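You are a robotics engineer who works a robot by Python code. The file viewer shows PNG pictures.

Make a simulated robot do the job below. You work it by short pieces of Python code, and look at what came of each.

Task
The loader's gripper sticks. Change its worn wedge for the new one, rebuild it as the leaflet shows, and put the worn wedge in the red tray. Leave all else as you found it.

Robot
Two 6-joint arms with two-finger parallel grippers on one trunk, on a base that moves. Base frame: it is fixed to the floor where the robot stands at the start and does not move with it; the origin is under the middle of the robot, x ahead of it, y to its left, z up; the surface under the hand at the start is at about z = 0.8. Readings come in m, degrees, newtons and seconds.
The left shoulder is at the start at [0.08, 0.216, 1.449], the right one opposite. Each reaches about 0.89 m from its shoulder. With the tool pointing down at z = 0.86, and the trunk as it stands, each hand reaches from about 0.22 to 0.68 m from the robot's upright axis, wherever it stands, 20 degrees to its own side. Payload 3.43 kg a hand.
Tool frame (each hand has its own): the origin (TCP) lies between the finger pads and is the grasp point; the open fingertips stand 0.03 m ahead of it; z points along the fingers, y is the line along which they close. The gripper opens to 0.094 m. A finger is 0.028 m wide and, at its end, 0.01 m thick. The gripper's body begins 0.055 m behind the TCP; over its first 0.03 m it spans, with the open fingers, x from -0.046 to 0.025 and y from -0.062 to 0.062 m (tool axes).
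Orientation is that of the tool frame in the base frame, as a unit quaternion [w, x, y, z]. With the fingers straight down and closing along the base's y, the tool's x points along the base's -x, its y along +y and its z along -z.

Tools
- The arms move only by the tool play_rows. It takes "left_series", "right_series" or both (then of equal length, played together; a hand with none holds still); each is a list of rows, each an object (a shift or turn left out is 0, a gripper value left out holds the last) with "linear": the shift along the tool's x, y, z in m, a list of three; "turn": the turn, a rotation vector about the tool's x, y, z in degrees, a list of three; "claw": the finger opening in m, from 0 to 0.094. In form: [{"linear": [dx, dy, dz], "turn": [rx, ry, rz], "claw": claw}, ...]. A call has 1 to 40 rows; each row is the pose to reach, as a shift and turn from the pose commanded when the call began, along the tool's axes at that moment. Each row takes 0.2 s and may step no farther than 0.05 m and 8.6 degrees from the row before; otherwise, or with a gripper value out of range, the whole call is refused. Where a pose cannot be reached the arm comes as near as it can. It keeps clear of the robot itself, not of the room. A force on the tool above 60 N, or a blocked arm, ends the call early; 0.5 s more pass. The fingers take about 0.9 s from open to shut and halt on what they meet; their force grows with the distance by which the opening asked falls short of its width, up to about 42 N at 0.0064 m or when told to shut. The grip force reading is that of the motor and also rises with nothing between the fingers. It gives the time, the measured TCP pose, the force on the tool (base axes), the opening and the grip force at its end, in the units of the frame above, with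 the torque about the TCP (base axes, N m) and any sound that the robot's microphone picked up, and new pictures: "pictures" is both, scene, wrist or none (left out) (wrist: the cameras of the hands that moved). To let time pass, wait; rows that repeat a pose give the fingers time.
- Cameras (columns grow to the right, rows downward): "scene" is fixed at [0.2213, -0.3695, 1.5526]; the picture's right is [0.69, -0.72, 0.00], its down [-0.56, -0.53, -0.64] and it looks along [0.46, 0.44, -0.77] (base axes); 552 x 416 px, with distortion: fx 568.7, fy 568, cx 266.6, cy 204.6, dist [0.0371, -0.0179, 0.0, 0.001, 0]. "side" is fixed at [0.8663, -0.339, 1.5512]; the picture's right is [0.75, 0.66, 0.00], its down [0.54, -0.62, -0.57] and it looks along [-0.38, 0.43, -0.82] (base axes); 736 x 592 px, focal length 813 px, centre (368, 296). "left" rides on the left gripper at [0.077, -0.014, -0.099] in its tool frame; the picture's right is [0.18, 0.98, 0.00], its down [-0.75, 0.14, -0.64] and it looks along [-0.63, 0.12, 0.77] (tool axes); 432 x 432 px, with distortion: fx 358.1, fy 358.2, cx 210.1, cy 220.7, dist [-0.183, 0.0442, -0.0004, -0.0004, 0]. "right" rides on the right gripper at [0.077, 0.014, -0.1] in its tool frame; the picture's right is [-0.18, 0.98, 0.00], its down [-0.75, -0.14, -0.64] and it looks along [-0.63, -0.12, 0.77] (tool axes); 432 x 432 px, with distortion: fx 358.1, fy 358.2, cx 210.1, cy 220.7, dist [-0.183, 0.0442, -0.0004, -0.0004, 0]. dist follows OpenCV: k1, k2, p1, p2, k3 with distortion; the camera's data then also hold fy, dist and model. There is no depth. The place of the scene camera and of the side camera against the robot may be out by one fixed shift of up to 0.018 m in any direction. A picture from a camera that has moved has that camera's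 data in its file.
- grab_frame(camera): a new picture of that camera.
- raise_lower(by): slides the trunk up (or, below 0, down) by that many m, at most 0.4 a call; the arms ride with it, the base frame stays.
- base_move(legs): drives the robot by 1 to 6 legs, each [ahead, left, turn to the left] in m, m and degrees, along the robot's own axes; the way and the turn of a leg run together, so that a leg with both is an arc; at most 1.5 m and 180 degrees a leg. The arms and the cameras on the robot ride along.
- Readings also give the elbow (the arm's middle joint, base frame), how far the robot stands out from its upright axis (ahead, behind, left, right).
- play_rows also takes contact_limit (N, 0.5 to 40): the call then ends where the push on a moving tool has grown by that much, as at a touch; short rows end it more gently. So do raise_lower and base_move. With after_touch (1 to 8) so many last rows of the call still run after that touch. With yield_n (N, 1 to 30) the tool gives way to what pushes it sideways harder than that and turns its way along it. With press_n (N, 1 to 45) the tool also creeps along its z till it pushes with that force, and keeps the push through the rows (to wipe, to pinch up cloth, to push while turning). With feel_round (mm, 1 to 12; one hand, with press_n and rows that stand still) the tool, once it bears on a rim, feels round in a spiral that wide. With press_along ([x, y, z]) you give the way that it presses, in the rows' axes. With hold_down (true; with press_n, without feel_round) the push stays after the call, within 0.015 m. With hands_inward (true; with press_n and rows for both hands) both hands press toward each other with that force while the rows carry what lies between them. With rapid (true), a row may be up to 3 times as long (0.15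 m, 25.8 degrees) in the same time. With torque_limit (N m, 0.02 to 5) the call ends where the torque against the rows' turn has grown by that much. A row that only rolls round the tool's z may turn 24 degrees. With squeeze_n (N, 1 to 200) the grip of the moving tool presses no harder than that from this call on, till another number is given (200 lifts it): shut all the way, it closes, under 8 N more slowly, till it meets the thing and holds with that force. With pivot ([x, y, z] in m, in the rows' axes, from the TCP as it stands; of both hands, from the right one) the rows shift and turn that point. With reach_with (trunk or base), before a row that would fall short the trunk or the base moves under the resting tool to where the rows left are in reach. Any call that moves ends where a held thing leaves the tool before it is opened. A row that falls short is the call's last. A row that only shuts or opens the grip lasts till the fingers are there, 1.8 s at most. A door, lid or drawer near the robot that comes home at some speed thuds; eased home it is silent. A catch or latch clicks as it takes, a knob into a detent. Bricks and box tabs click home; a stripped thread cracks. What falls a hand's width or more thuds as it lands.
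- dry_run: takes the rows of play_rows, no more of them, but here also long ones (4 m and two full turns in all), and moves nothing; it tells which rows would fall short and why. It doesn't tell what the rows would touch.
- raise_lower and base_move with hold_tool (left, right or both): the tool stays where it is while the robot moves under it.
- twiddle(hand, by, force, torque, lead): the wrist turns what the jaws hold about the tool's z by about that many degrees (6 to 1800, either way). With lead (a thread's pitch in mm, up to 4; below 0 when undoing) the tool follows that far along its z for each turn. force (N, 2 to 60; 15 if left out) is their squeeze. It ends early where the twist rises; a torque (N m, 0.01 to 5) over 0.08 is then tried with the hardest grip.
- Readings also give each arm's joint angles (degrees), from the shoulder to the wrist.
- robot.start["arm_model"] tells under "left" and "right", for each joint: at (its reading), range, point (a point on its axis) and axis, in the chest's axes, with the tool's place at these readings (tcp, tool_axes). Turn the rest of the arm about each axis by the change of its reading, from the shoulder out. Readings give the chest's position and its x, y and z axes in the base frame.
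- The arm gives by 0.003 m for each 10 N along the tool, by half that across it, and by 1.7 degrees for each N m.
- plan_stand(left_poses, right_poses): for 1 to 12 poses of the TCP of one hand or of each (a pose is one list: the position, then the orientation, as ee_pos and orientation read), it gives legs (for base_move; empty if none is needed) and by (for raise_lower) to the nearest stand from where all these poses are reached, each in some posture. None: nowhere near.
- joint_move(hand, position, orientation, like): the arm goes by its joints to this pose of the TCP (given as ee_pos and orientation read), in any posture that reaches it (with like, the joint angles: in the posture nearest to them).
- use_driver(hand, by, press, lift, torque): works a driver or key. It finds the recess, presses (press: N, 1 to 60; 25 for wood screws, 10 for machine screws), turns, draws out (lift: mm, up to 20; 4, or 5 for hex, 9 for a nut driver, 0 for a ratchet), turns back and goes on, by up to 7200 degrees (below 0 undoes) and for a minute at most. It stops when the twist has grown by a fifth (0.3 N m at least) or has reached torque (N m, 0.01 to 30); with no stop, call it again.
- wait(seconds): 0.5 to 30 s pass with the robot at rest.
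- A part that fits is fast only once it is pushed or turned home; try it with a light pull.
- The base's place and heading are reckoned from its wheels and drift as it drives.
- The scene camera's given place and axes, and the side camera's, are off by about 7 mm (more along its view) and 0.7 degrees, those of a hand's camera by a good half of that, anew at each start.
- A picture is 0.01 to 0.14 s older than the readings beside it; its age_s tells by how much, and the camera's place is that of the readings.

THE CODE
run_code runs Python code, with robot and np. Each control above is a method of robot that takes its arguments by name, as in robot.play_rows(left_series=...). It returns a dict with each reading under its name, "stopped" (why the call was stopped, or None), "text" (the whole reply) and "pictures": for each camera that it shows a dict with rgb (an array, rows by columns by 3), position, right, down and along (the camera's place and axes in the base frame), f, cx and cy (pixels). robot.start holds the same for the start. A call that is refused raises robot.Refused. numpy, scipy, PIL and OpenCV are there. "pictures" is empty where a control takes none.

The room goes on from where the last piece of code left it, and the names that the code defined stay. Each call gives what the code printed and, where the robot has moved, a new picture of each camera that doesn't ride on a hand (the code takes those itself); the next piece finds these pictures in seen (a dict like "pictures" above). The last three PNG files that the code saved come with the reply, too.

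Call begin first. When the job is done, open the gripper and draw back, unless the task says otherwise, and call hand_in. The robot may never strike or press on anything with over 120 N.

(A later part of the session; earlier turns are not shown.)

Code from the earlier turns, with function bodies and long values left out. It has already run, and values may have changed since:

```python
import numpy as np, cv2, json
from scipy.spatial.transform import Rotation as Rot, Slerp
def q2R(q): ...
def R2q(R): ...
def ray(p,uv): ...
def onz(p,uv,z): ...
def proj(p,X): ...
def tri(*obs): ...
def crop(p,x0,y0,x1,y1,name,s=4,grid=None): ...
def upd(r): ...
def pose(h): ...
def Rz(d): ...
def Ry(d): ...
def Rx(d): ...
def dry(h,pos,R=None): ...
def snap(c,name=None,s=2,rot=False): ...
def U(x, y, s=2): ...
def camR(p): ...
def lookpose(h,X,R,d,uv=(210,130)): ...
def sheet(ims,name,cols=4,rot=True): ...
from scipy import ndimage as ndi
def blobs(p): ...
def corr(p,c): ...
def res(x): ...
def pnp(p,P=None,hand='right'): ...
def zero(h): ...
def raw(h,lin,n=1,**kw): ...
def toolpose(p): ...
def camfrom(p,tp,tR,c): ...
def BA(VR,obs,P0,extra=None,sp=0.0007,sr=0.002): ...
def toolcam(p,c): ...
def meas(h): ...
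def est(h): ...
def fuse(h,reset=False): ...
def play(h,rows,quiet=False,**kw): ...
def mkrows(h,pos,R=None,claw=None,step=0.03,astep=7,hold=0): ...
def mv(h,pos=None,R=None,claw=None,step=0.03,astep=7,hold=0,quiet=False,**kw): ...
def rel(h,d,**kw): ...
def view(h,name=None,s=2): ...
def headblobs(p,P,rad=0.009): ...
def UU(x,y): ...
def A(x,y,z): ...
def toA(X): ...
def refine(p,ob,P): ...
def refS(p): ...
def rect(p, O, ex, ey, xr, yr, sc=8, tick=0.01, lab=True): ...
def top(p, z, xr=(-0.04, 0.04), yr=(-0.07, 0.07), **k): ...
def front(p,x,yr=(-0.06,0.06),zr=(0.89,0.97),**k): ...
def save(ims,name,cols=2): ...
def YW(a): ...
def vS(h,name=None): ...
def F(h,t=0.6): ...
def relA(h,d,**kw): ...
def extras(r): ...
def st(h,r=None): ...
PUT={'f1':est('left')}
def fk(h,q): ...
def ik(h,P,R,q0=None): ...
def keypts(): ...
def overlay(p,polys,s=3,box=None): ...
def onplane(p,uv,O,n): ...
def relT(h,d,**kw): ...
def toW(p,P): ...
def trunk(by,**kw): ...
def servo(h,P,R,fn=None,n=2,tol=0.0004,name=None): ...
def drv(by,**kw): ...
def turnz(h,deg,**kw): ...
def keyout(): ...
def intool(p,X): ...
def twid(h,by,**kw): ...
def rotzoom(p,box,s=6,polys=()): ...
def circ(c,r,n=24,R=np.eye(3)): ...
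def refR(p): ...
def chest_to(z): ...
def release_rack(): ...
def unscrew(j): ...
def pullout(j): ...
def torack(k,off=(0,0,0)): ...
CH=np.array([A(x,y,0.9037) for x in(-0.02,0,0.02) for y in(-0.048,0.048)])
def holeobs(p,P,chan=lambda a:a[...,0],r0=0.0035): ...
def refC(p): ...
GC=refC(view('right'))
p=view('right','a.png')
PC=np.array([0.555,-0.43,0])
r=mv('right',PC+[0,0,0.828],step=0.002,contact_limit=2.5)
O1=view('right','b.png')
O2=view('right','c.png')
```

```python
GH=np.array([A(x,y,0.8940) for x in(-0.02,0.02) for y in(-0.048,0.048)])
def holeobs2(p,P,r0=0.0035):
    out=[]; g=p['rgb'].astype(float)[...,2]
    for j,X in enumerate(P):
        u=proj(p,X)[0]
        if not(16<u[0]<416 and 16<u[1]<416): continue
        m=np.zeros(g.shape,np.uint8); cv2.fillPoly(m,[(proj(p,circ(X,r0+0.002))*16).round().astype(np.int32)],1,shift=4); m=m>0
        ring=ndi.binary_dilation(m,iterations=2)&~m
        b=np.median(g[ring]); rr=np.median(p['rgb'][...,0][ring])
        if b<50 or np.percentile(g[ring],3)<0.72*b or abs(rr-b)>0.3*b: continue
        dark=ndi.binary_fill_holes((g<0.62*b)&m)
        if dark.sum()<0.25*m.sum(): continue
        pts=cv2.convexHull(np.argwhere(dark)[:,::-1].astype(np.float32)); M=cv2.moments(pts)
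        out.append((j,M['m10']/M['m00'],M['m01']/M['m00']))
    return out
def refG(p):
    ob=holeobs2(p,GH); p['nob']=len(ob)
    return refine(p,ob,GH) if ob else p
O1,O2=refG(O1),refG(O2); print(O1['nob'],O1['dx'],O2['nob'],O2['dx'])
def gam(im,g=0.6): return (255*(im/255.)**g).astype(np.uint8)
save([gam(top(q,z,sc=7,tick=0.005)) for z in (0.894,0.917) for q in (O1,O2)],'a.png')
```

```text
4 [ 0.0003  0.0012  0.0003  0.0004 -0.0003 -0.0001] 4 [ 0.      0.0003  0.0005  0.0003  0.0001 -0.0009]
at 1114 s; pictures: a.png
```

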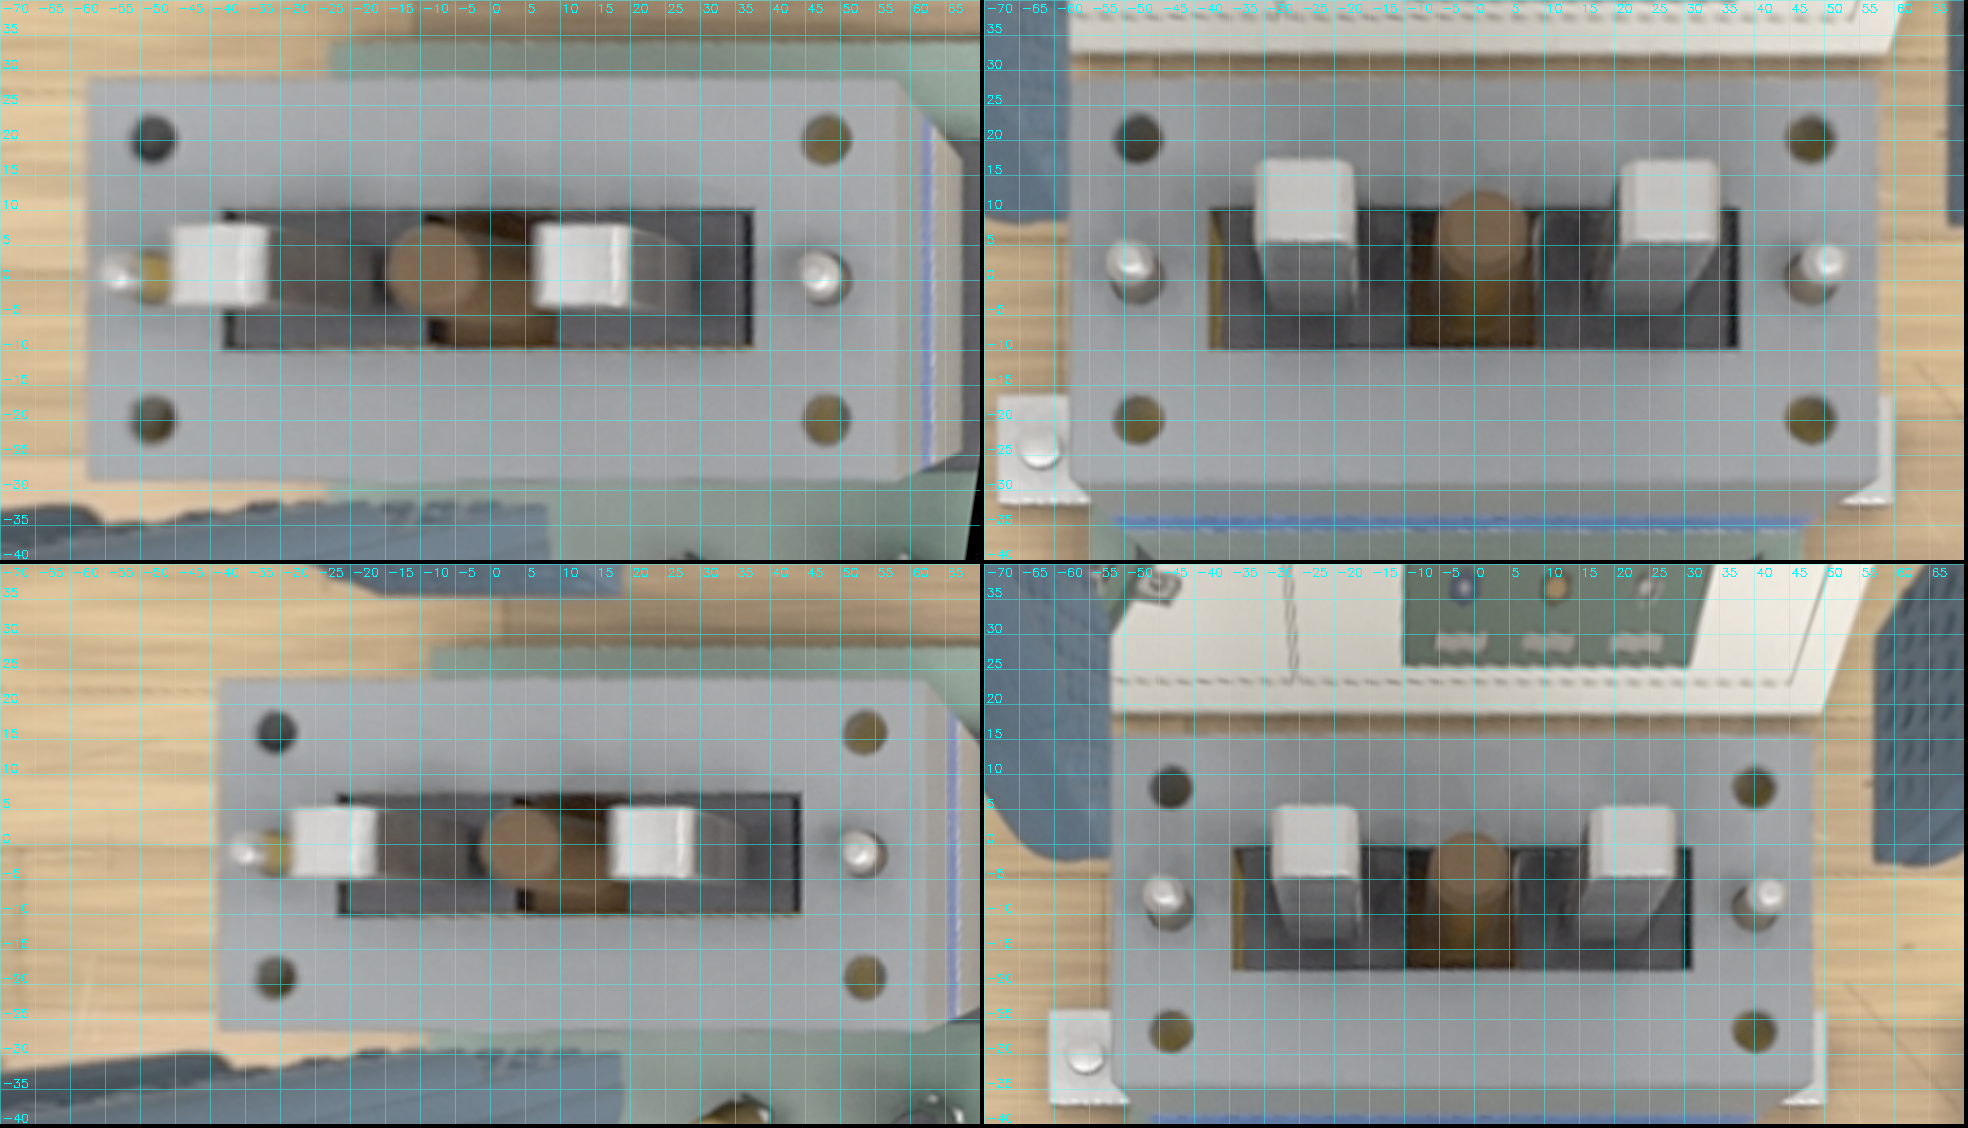

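```python
def vG(name=None):
    p=refG(view('right',name)); print('tcp A',toA(p['tp']),'n',p['nob'],'rot',Rot.from_matrix(p['tR']@est('right')[1].T).as_rotvec(degrees=True).round(2)); return p
mv('right',A(0,-0.0226,0.96),YW(90),claw=0.028)
p=servo('right',A(0,-0.0226,0.95),YW(90),fn=refG,n=1)
r=rel('right',(0,0,-0.021),step=0.004,contact_limit=3); assert not r['stopped']
p=vG()
mv('right',claw=0.0,hold=1,squeeze_n=25)
print(F('right'))
GS2=vG('a.png')
r=rel('right',(0,0,0.035),step=0.002,contact_limit=5)
print(F('right'))
S2h=vG('b.png')
```

```text
right p [ 0.6096 -0.1123  0.9601] est [ 0.6083 -0.1125  0.96  ] ypr [88.1  0.   0. ] F [0.0, -0.3, -1.3] T [0.03, 0.01, 0.0] w 0.0328 gf 0.0 stop 
servo err [ 0.2833 -0.1593  1.0924] iters 0
right p [ 0.608  -0.1135  0.9293] est [ 0.608  -0.1127  0.9291] ypr [88.1  0.   0. ] F [0.5, 0.7, 0.2] T [-0.03, -0.03, 0.03] w 0.0278 gf 0.0 stop 
tcp A [ 0.0002 -0.0229  0.9298] n 3 rot [0.03 0.07 0.28]
right p [ 0.6078 -0.1134  0.9295] est [ 0.608  -0.1128  0.9292] ypr [87.6  0.2  0.2] F [0.31, 0.4, 0.28] T [-0.04, -0.02, 0.02] w 0.0094 gf 21.7 stop 
[-0.01  0.14  0.99]
tcp A [ 0.0001 -0.0228  0.9301] n 2 rot [-0.1   0.14 -0.19]
right p [ 0.6088 -0.1131  0.964 ] est [ 0.6081 -0.1128  0.9641] ypr [87.6  0.2  0.2] F [0.7, -0.7, -1.1] T [-0.01, 0.0, 0.06] w 0.0094 gf 22.5 stop 
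[-0.11 -0.25 -0.95]
tcp A [ 0.0008 -0.0222  0.9647] n 2 rot [-0.01  0.18 -0.15]
at 1129 s; pictures: scene, side, a.png, b.png
```

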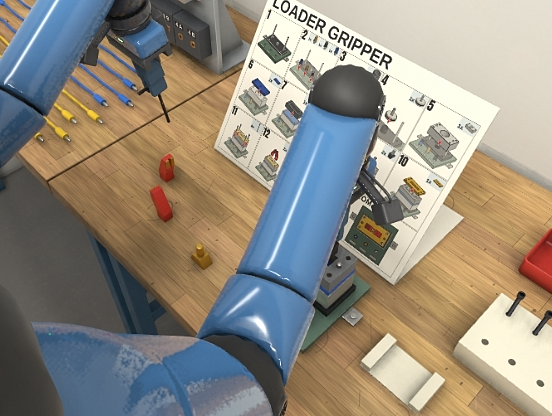

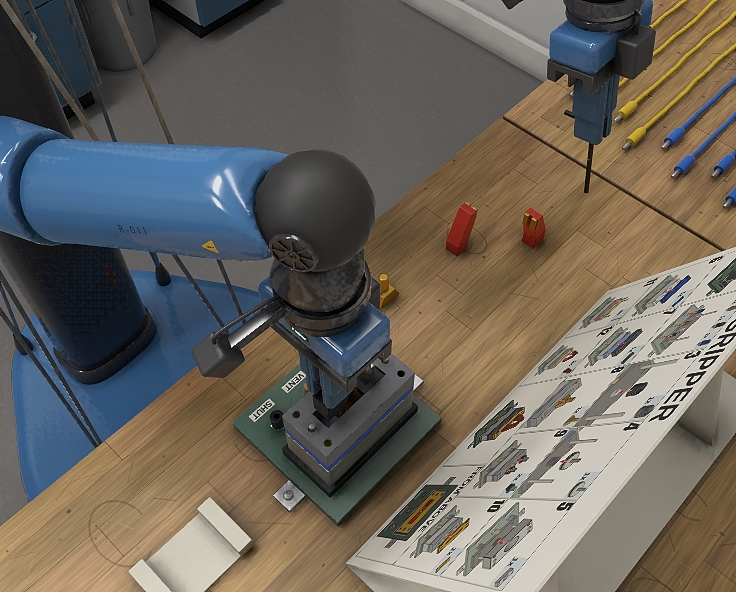

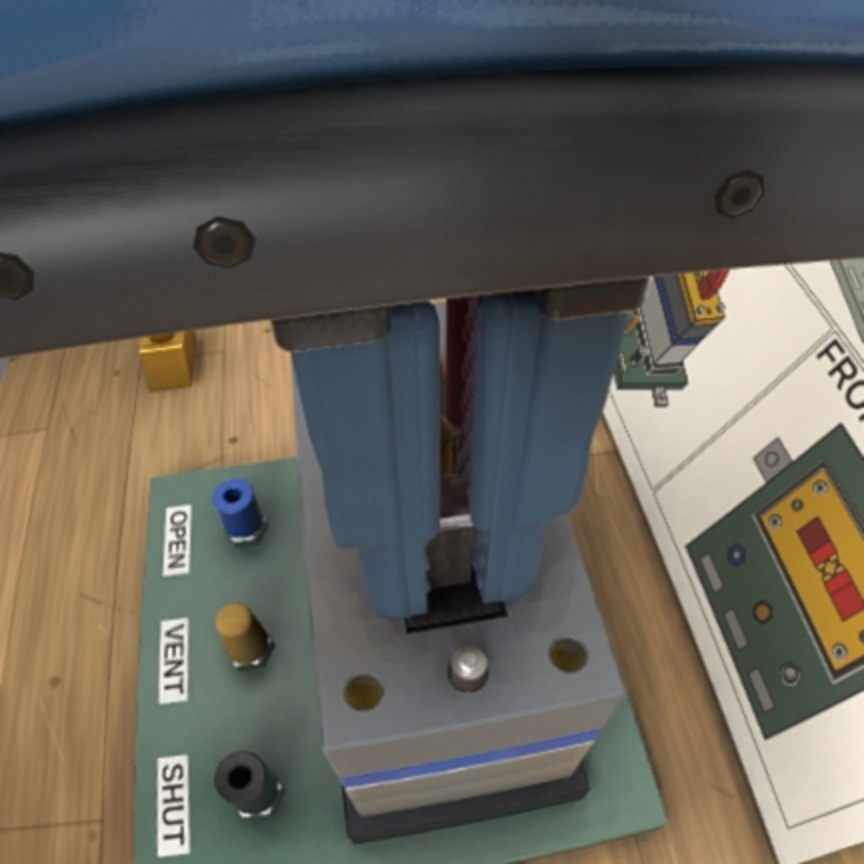

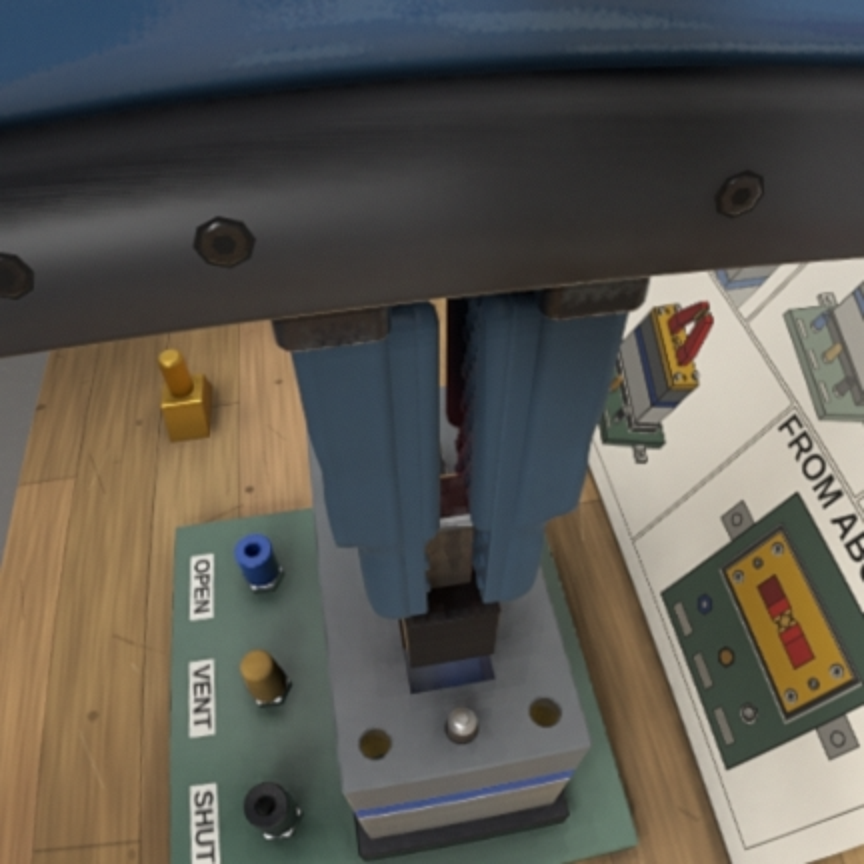

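```python
def putdown(P,zc,name,claw=0.028,lim=2.5):
    mv('right',[P[0],P[1],zc+0.04],quiet=True,step=0.02)
    mv('right',[P[0],P[1],zc+0.012],quiet=True,step=0.01)
    r=mv('right',[P[0],P[1],zc-0.006],step=0.0015,contact_limit=lim); assert r['stopped']
    f=F('right'); print(f)
    if f[2]<0.3: rel('right',(0,0,-0.0006),quiet=True); print(F('right'))
    HELD[name]=view('right')
    mv('right',claw=claw,hold=1); PUT[name]=est('right'); REL[name]=view('right')
    rel('right',(0,0,0.06),step=0.015,quiet=True)
HELD={};REL={}
rel('right',(0,0,0.012),quiet=True)
mv('right',[0.54,-0.25,0.96],step=0.02)
PS2=np.array([0.505,-0.32]); PS1=np.array([0.505,-0.24])
putdown(PS2,0.859,'s2')
view('right','a.png')
mv('right',[0.55,-0.22,0.965],quiet=True)
mv('right',A(0,-0.02,0.97),YW(90),quiet=True)
O3=vG('b.png')
p=servo('right',A(0,0.0226,0.95),YW(90),fn=refG,n=1,name='c.png')
```

```text
right p [ 0.5404 -0.2499  0.9597] est [ 0.54 -0.25  0.96] ypr [87.6  0.   0.2] F [0.7, -0.2, -0.7] T [-0.03, -0.02, 0.02] w 0.0094 gf 22.6 stop 
right p [ 0.5048 -0.3194  0.8597] est [ 0.5048 -0.3194  0.8597] ypr [87.6  0.1  0.2] F [0.1, -0.6, -1.2] T [0.03, 0.0, 0.0] w 0.0094 gf 22.4 stop stopped in row 10 (right hand): the force on the tool changed by as much as was asked; the
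[ 0.09  0.09 -1.14]
[-0.35 -0.02 -0.07]
right p [ 0.5055 -0.3189  0.8592] est [ 0.505  -0.3192  0.8592] ypr [87.6  0.1  0.2] F [0.05, 0.19, -0.14] T [-0.02, 0.02, 0.0] w 0.0283 gf 0.1 stop 
tcp A [-0.0005 -0.0197  0.972 ] n 3 rot [ 0.23 -0.2   0.26]
servo err [ 0.4894 -1.0597  1.1709] iters 1
at 1148 s; pictures: scene, side, a.png, b.png, c.png
```

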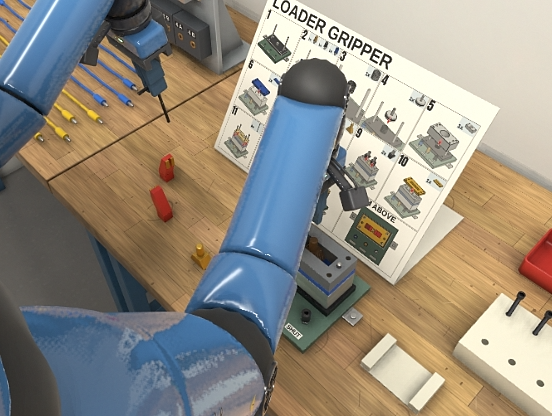

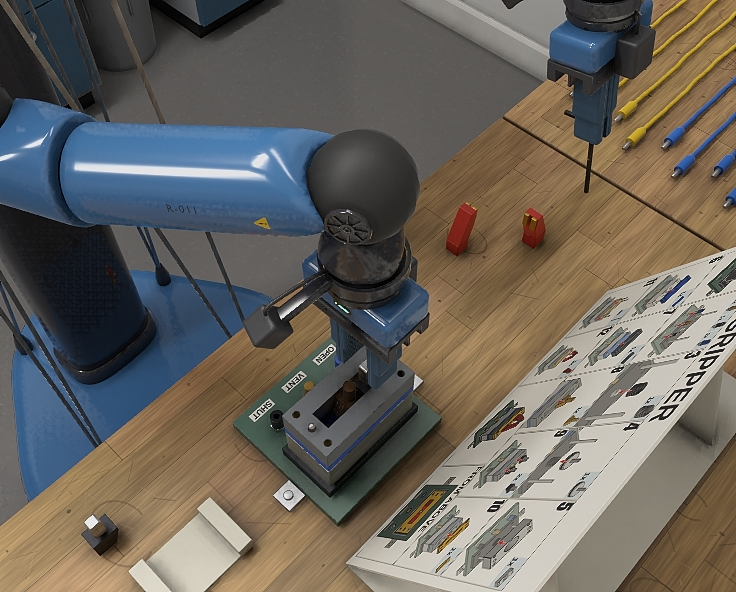

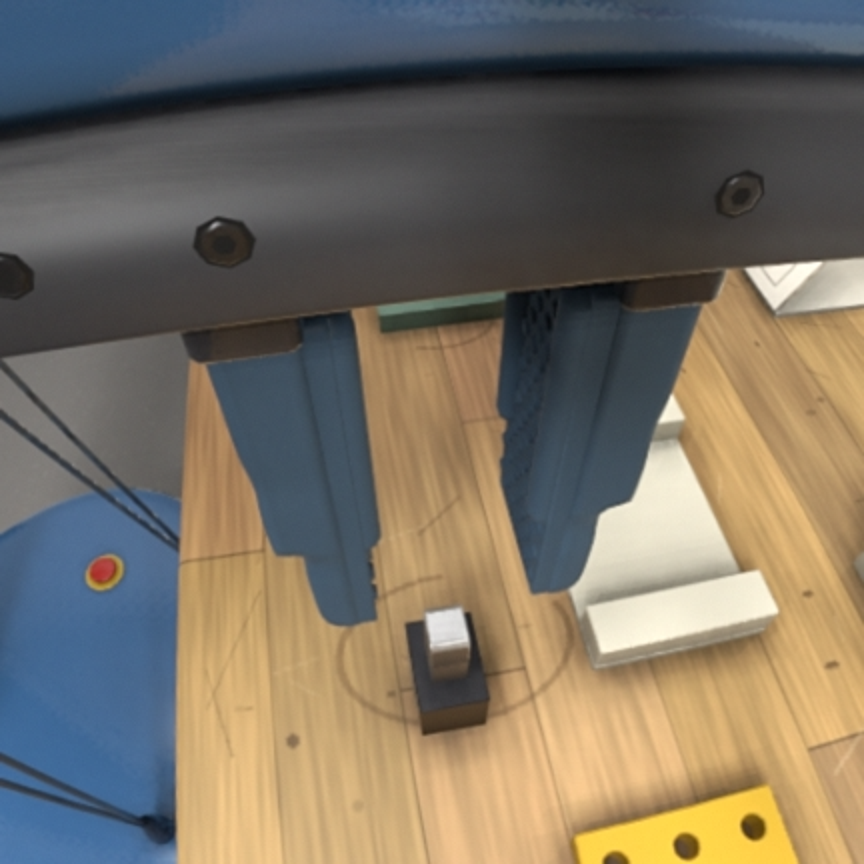

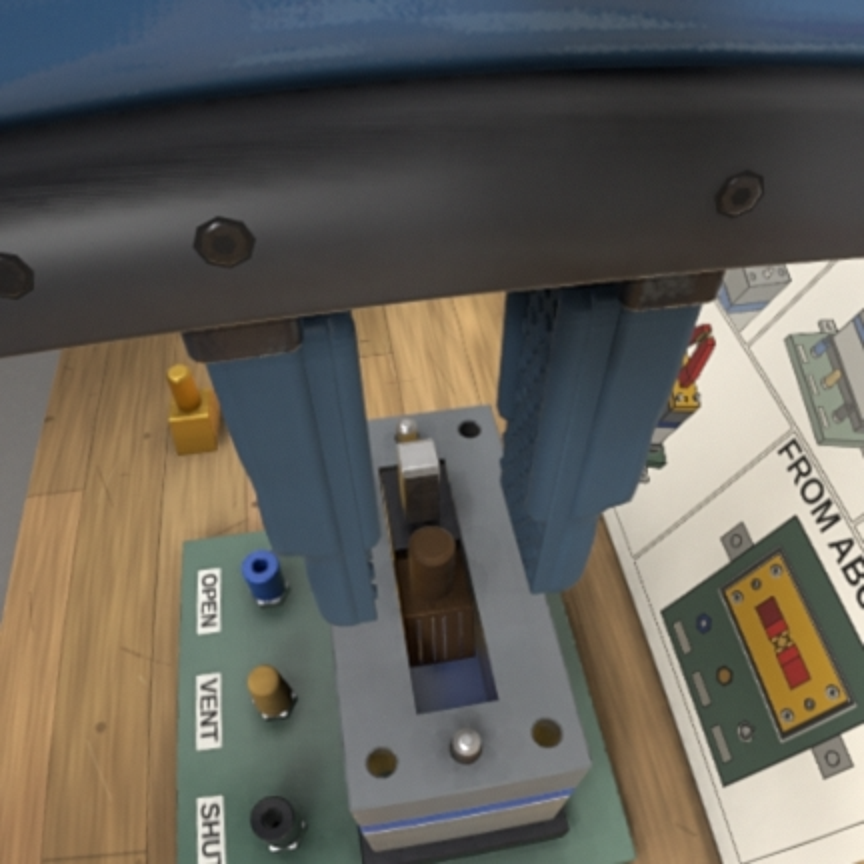

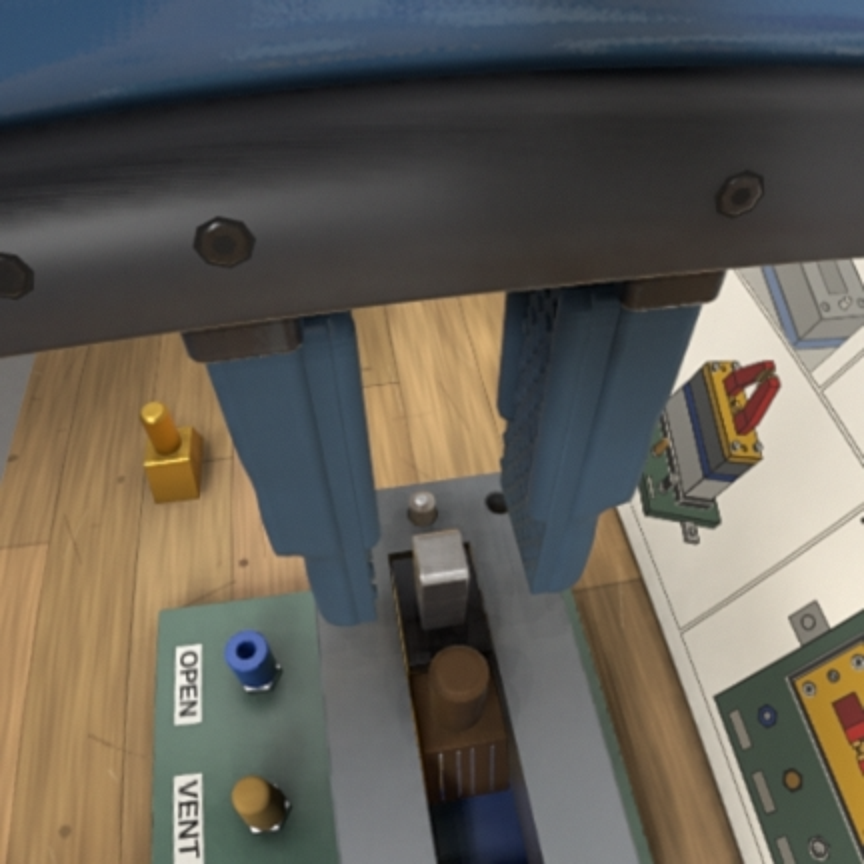

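```python
mv('right',A(0,0.0226,0.965),YW(0),quiet=True)
mv('right',A(0,0.0226,0.96),YW(-90),quiet=True)
p=servo('right',A(0,0.0226,0.95),YW(-90),fn=refG,n=1)
r=rel('right',(0,0,-0.021),step=0.004,contact_limit=3); assert not r['stopped']
p=vG()
mv('right',claw=0.0,hold=1,squeeze_n=25)
print(F('right'))
GS1=vG('a.png')
r=rel('right',(0,0,0.035),step=0.002,contact_limit=5); assert not r['stopped']
S1h=vG('b.png')
rel('right',(0,0,0.015),quiet=True)
mv('right',[0.53,-0.10,0.975],step=0.02,quiet=True)
mv('right',[0.505,-0.24,0.95],step=0.02)
putdown(PS1,0.859,'s1')
view('right','c.png')
```

```text
servo err [ 1.1122 -0.9118  0.6576] iters 1
right p [ 0.6117 -0.0669  0.9281] est [ 0.6116 -0.0679  0.9291] ypr [-92.1   0.    0.2] F [1.1, -0.3, -0.2] T [-0.01, -0.01, -0.02] w 0.0283 gf 0.2 stop 
tcp A [0.0012 0.0222 0.9297] n 3 rot [ 0.02 -0.13  0.14]
right p [ 0.6098 -0.068   0.9292] est [ 0.6114 -0.0679  0.9291] ypr [-92.1   0.    0. ] F [-0.33, -0.22, 0.67] T [0.0, -0.03, 0.0] w 0.0095 gf 25.8 stop 
[-0.34 -0.29  0.46]
tcp A [0.0003 0.0221 0.9292] n 2 rot [-0.06 -0.    0.01]
right p [ 0.6125 -0.0685  0.9647] est [ 0.6115 -0.068   0.9642] ypr [-92.1   0.    0.2] F [0.7, 0.1, 0.1] T [0.03, 0.01, -0.02] w 0.0095 gf 26.0 stop 
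tcp A [0.0006 0.0217 0.9642] n 2 rot [0.02 0.05 0.07]
right p [ 0.5031 -0.239   0.9486] est [ 0.5048 -0.2399  0.9498] ypr [-92.1   0.2  -0. ] F [-0.5, 0.6, -1.7] T [0.02, 0.01, 0.02] w 0.0095 gf 25.9 stop 
right p [ 0.5045 -0.2387  0.8631] est [ 0.5045 -0.2387  0.8631] ypr [-92.1  -0.1   0.1] F [0.4, -0.7, 0.2] T [0.0, 0.0, -0.04] w 0.0095 gf 26.4 stop stopped in row 7 (right hand): the force on the tool changed by as much as was asked; the 
[0.   0.17 0.42]
right p [ 0.5046 -0.2387  0.8628] est [ 0.5046 -0.2387  0.8629] ypr [-92.1  -0.1   0.1] F [0.09, -0.09, 0.6] T [0.02, -0.01, 0.02] w 0.0282 gf 0.0 stop
at 1177 s; pictures: scene, side, a.png, b.png, c.png
```

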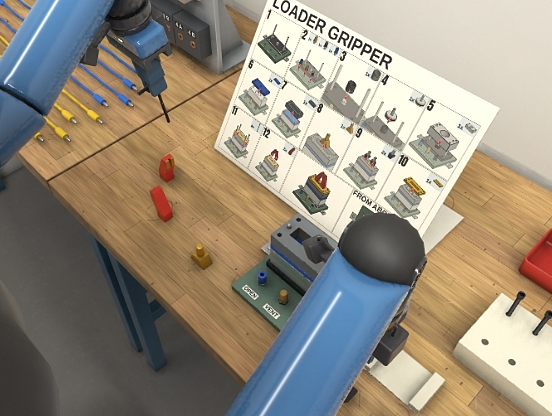

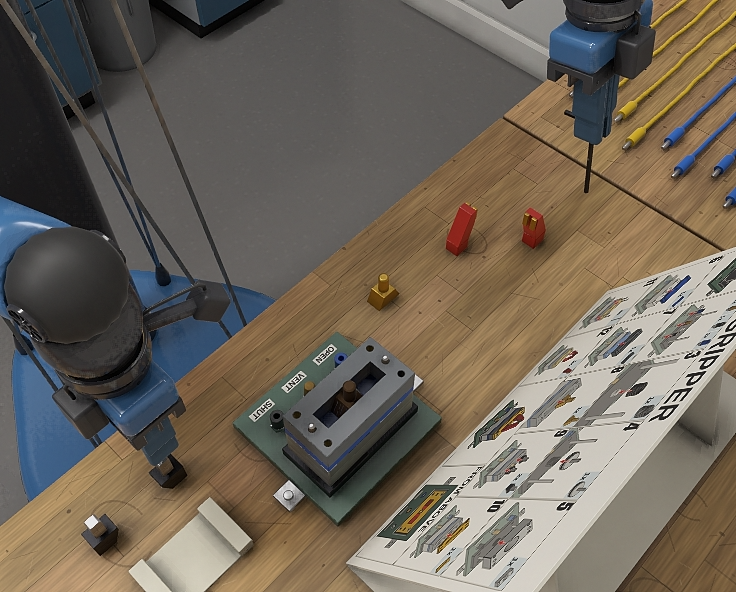

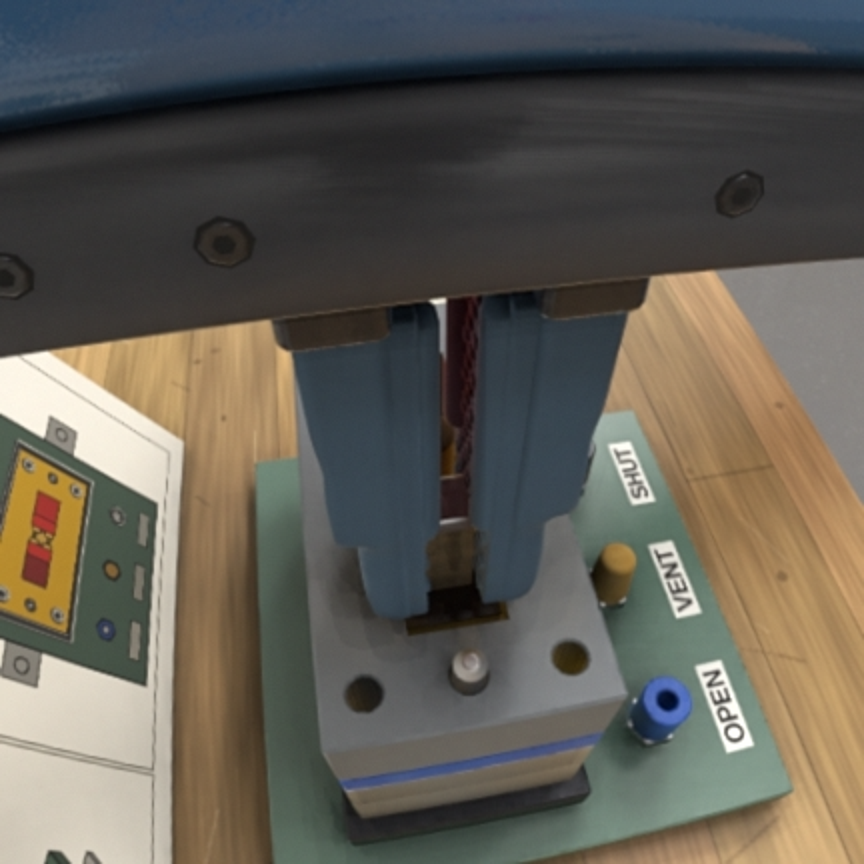

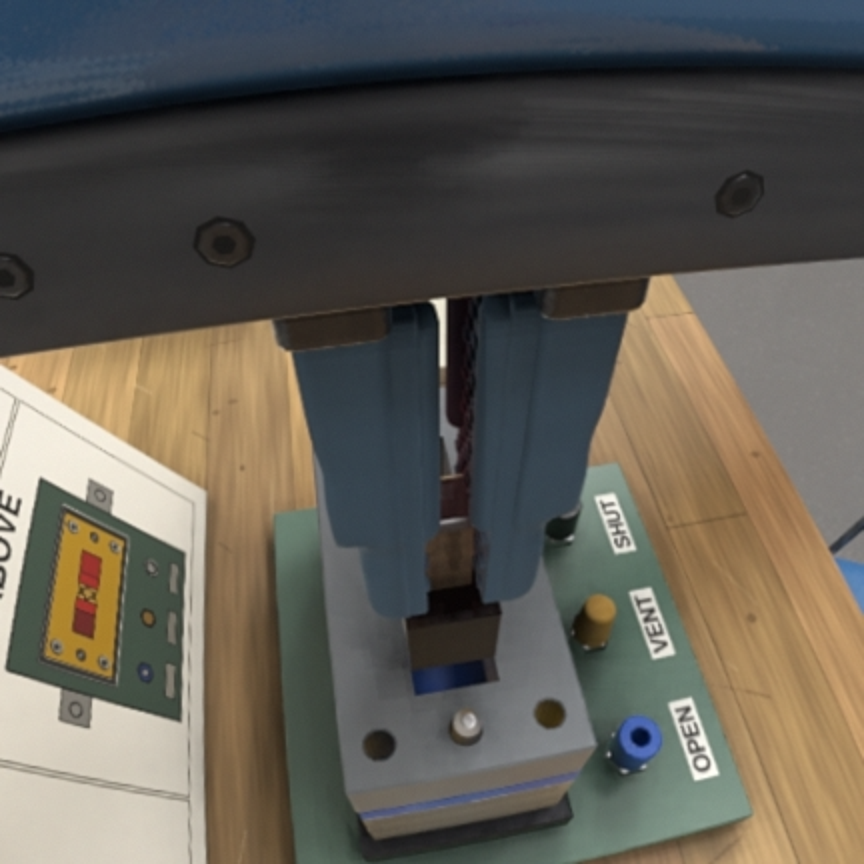

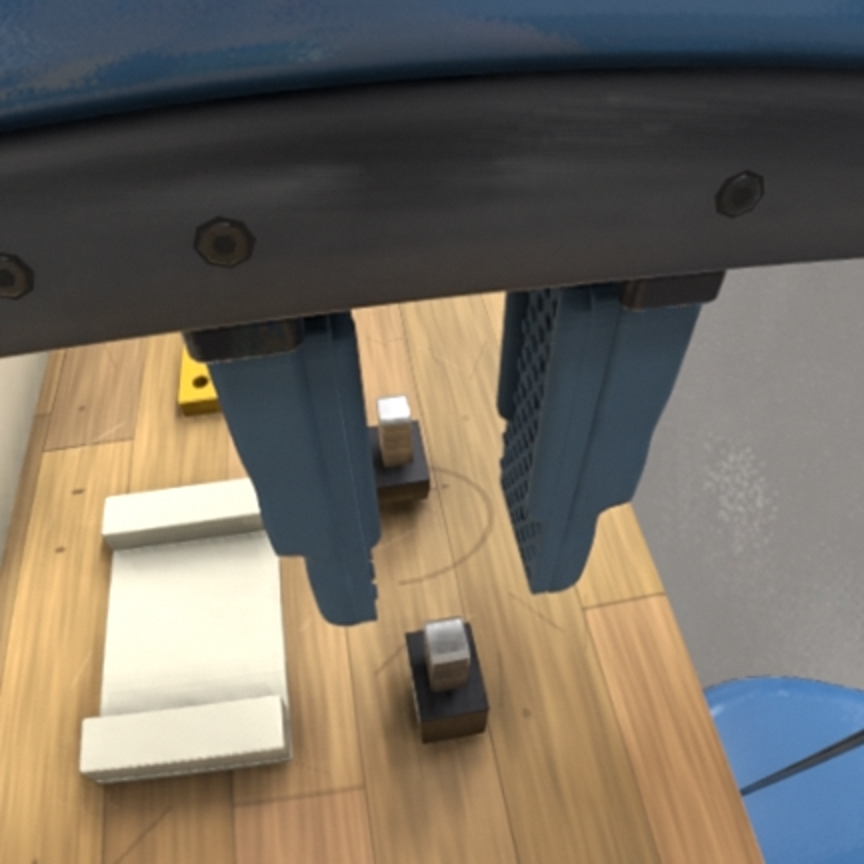

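```python
save([rotzoom(q,(170,220,290,370),4) for q in (S1h,HELD['s1'],REL['s1'],S2h,HELD['s2'],REL['s2'])],'c.png',3)
mv('right',[0.52,-0.22,0.97],quiet=True)
mv('right',A(-0.01,0,0.97),YW(0),claw=0.094,quiet=True)
O4=vG()
mv('right',A(0,-0.01,0.96),YW(90),claw=0.05,quiet=True)
O5=vG()
save([gam(top(q,z,sc=7,tick=0.005)) for z in (0.870,0.9075) for q in (O4,O5)],'a.png')
mv('right',claw=0.028,quiet=True)
p=servo('right',A(0,0,0.945),YW(90),fn=refG,n=1)
r=rel('right',(0,0,-0.019),step=0.003,contact_limit=3); assert not r['stopped']
p=vG('b.png')
```

```text
tcp A [-0.0104 -0.002   0.9711] n 4 rot [ 0.13 -0.23  0.01]
tcp A [-0.0002 -0.0106  0.9606] n 4 rot [ 0.28 -0.12  0.11]
servo err [-0.6232  0.0878  0.3071] iters 1
right p [ 0.6093 -0.0926  0.9265] est [ 0.6094 -0.0898  0.9258] ypr [87.9 -0.3  0. ] F [0.7, 0.3, -0.4] T [0.03, 0.0, 0.06] w 0.0276 gf 0.1 stop 
tcp A [ 0.0013 -0.0022  0.9263] n 0 rot [ 0.25 -0.1   0.11]
at 1191 s; pictures: scene, side, c.png, a.png, b.png
```

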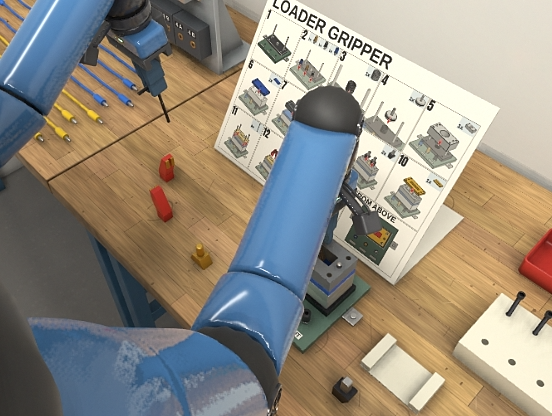

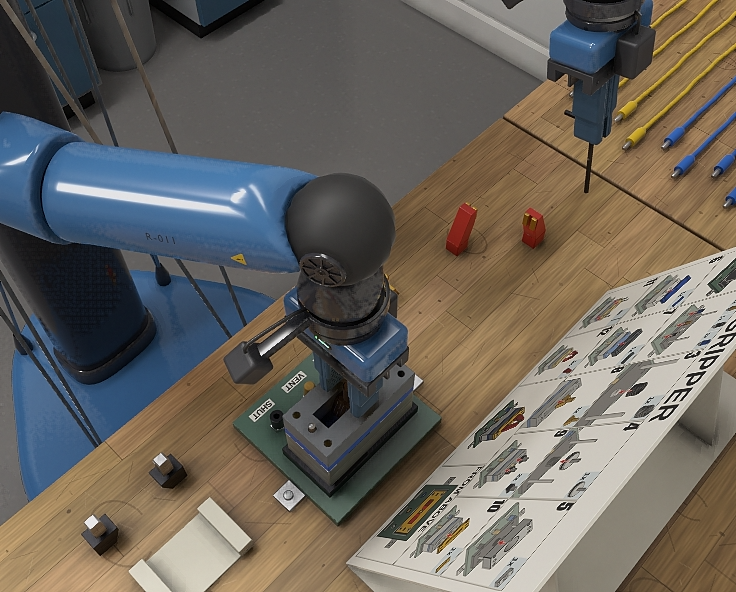

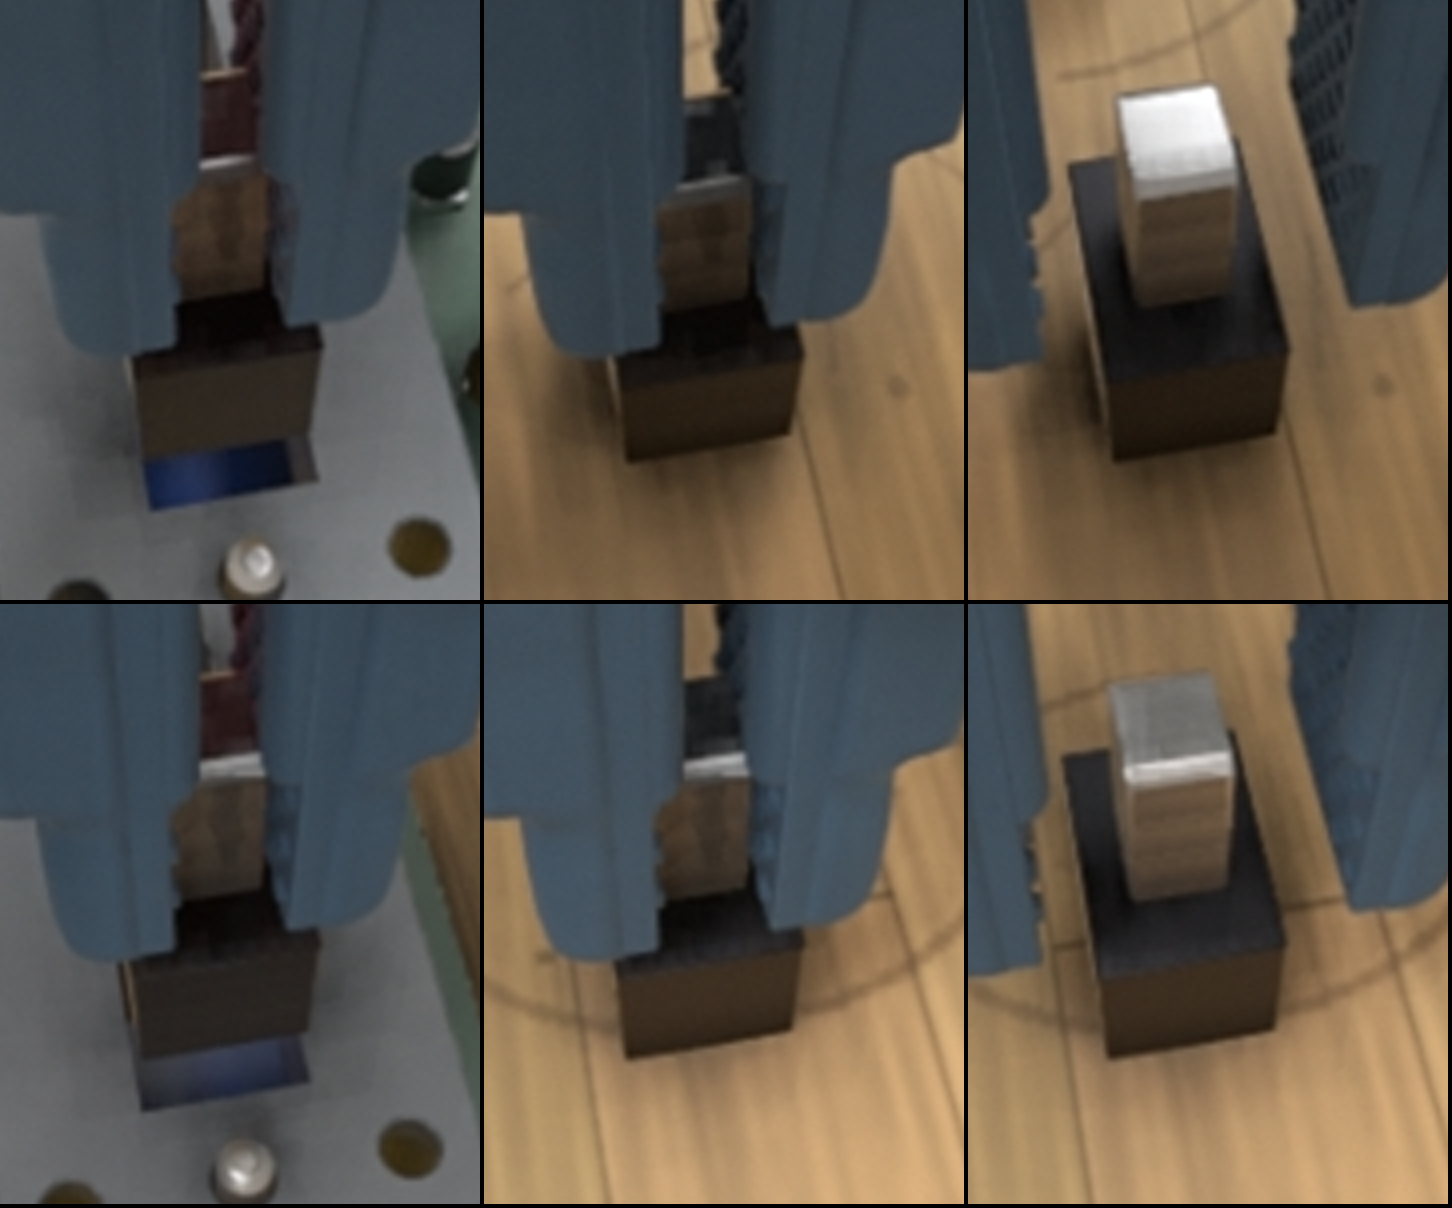

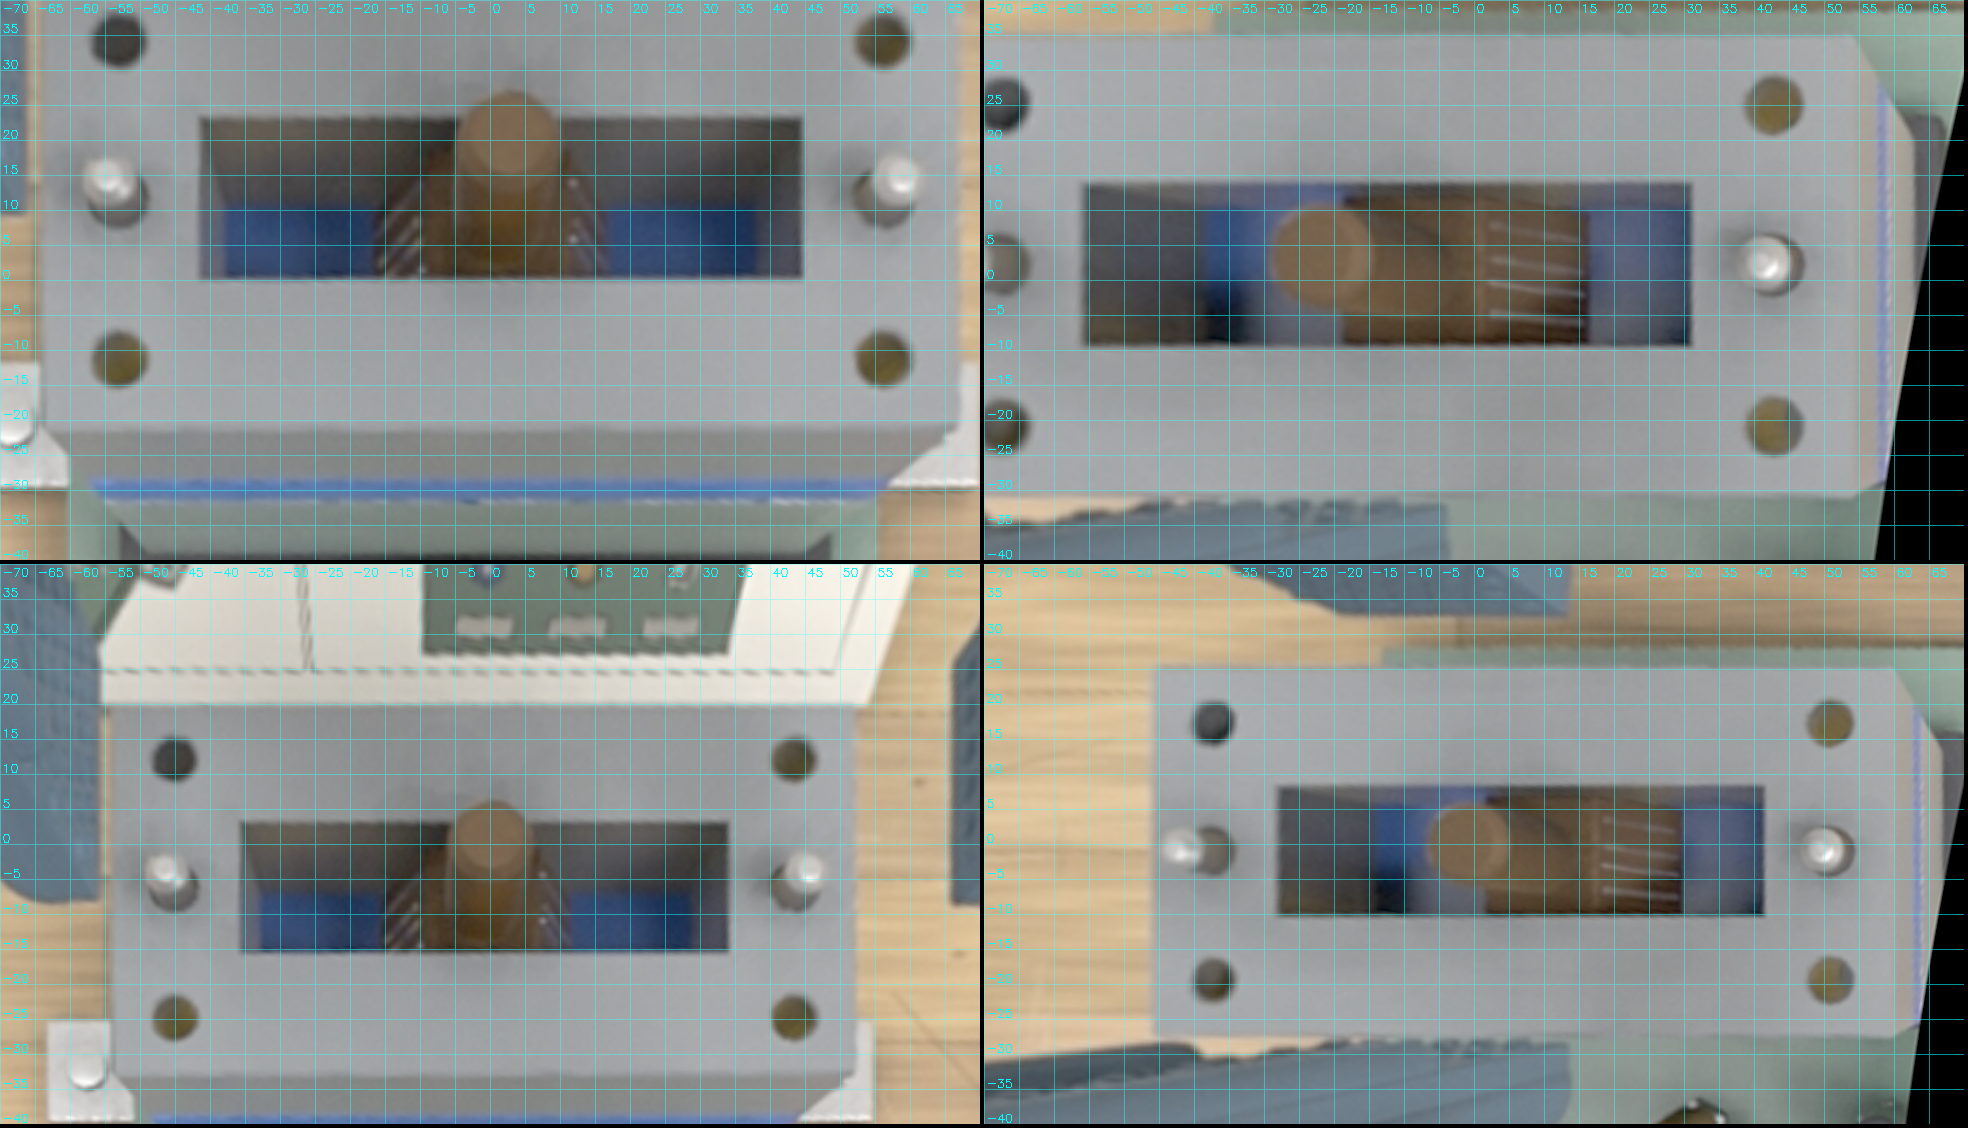

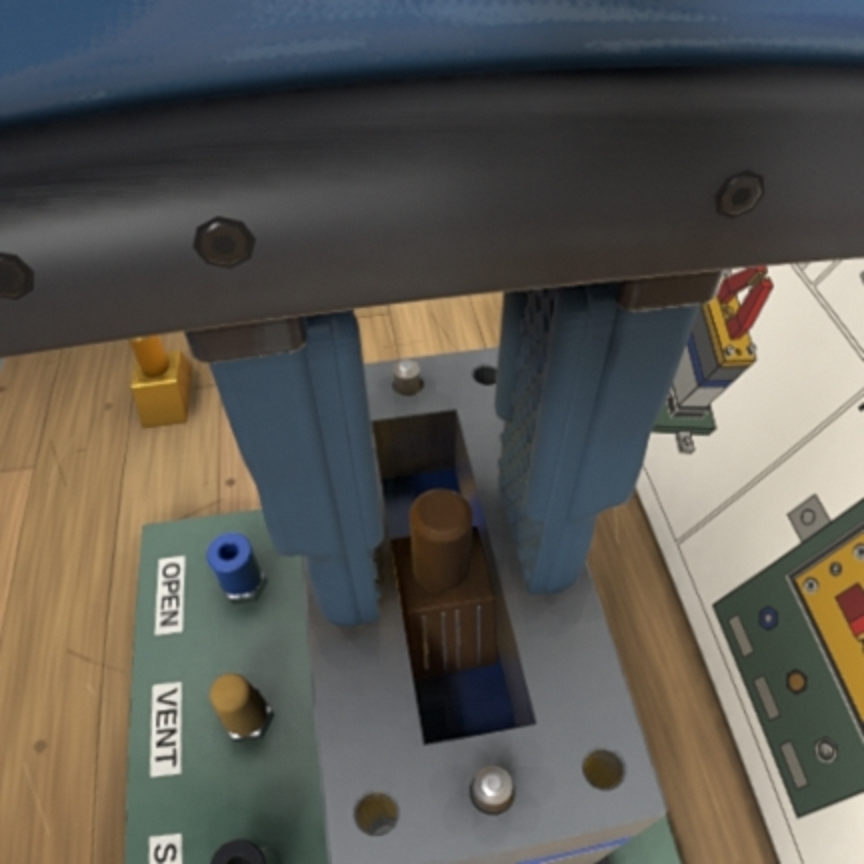

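```python
relA('right',(-0.0005,0.0005,0),quiet=True)
mv('right',claw=0.0,hold=1,squeeze_n=35)
print(F('right'))
GW=vG(); GWe=est('right')
for i in range(5):
    r=rel('right',(0,0,0.002),step=0.001,contact_limit=12,quiet=True); print(F('right'),pose('right')[0],r['stopped'])
    if r['stopped']: break
p=vG('a.png')
```

```text
right p [ 0.6088 -0.0895  0.9261] est [ 0.6089 -0.0893  0.9259] ypr [87.9 -0.3  0. ] F [0.25, -0.13, 0.45] T [0.02, 0.03, -0.03] w 0.0111 gf 27.7 stop 
[-0.19 -0.03  1.07]
tcp A [-0.0001  0.0006  0.9262] n 2 rot [0.15 0.01 0.12]
[ 0.39 -0.64  0.  ] [ 0.6093 -0.0892  0.9277] None
[ 1.5  -0.39 -0.32] [ 0.609  -0.0901  0.9297] None
[-0.1   0.21 -0.94] [ 0.6081 -0.0893  0.9324] None
[ 0.12 -0.2  -0.84] [ 0.6085 -0.0894  0.9334] None
[ 0.09  0.   -0.62] [ 0.609  -0.0897  0.9367] None
tcp A [0.0005 0.0008 0.9363] n 2 rot [ 0.04 -0.02  0.06]
at 1202 s; pictures: scene, side, a.png
```

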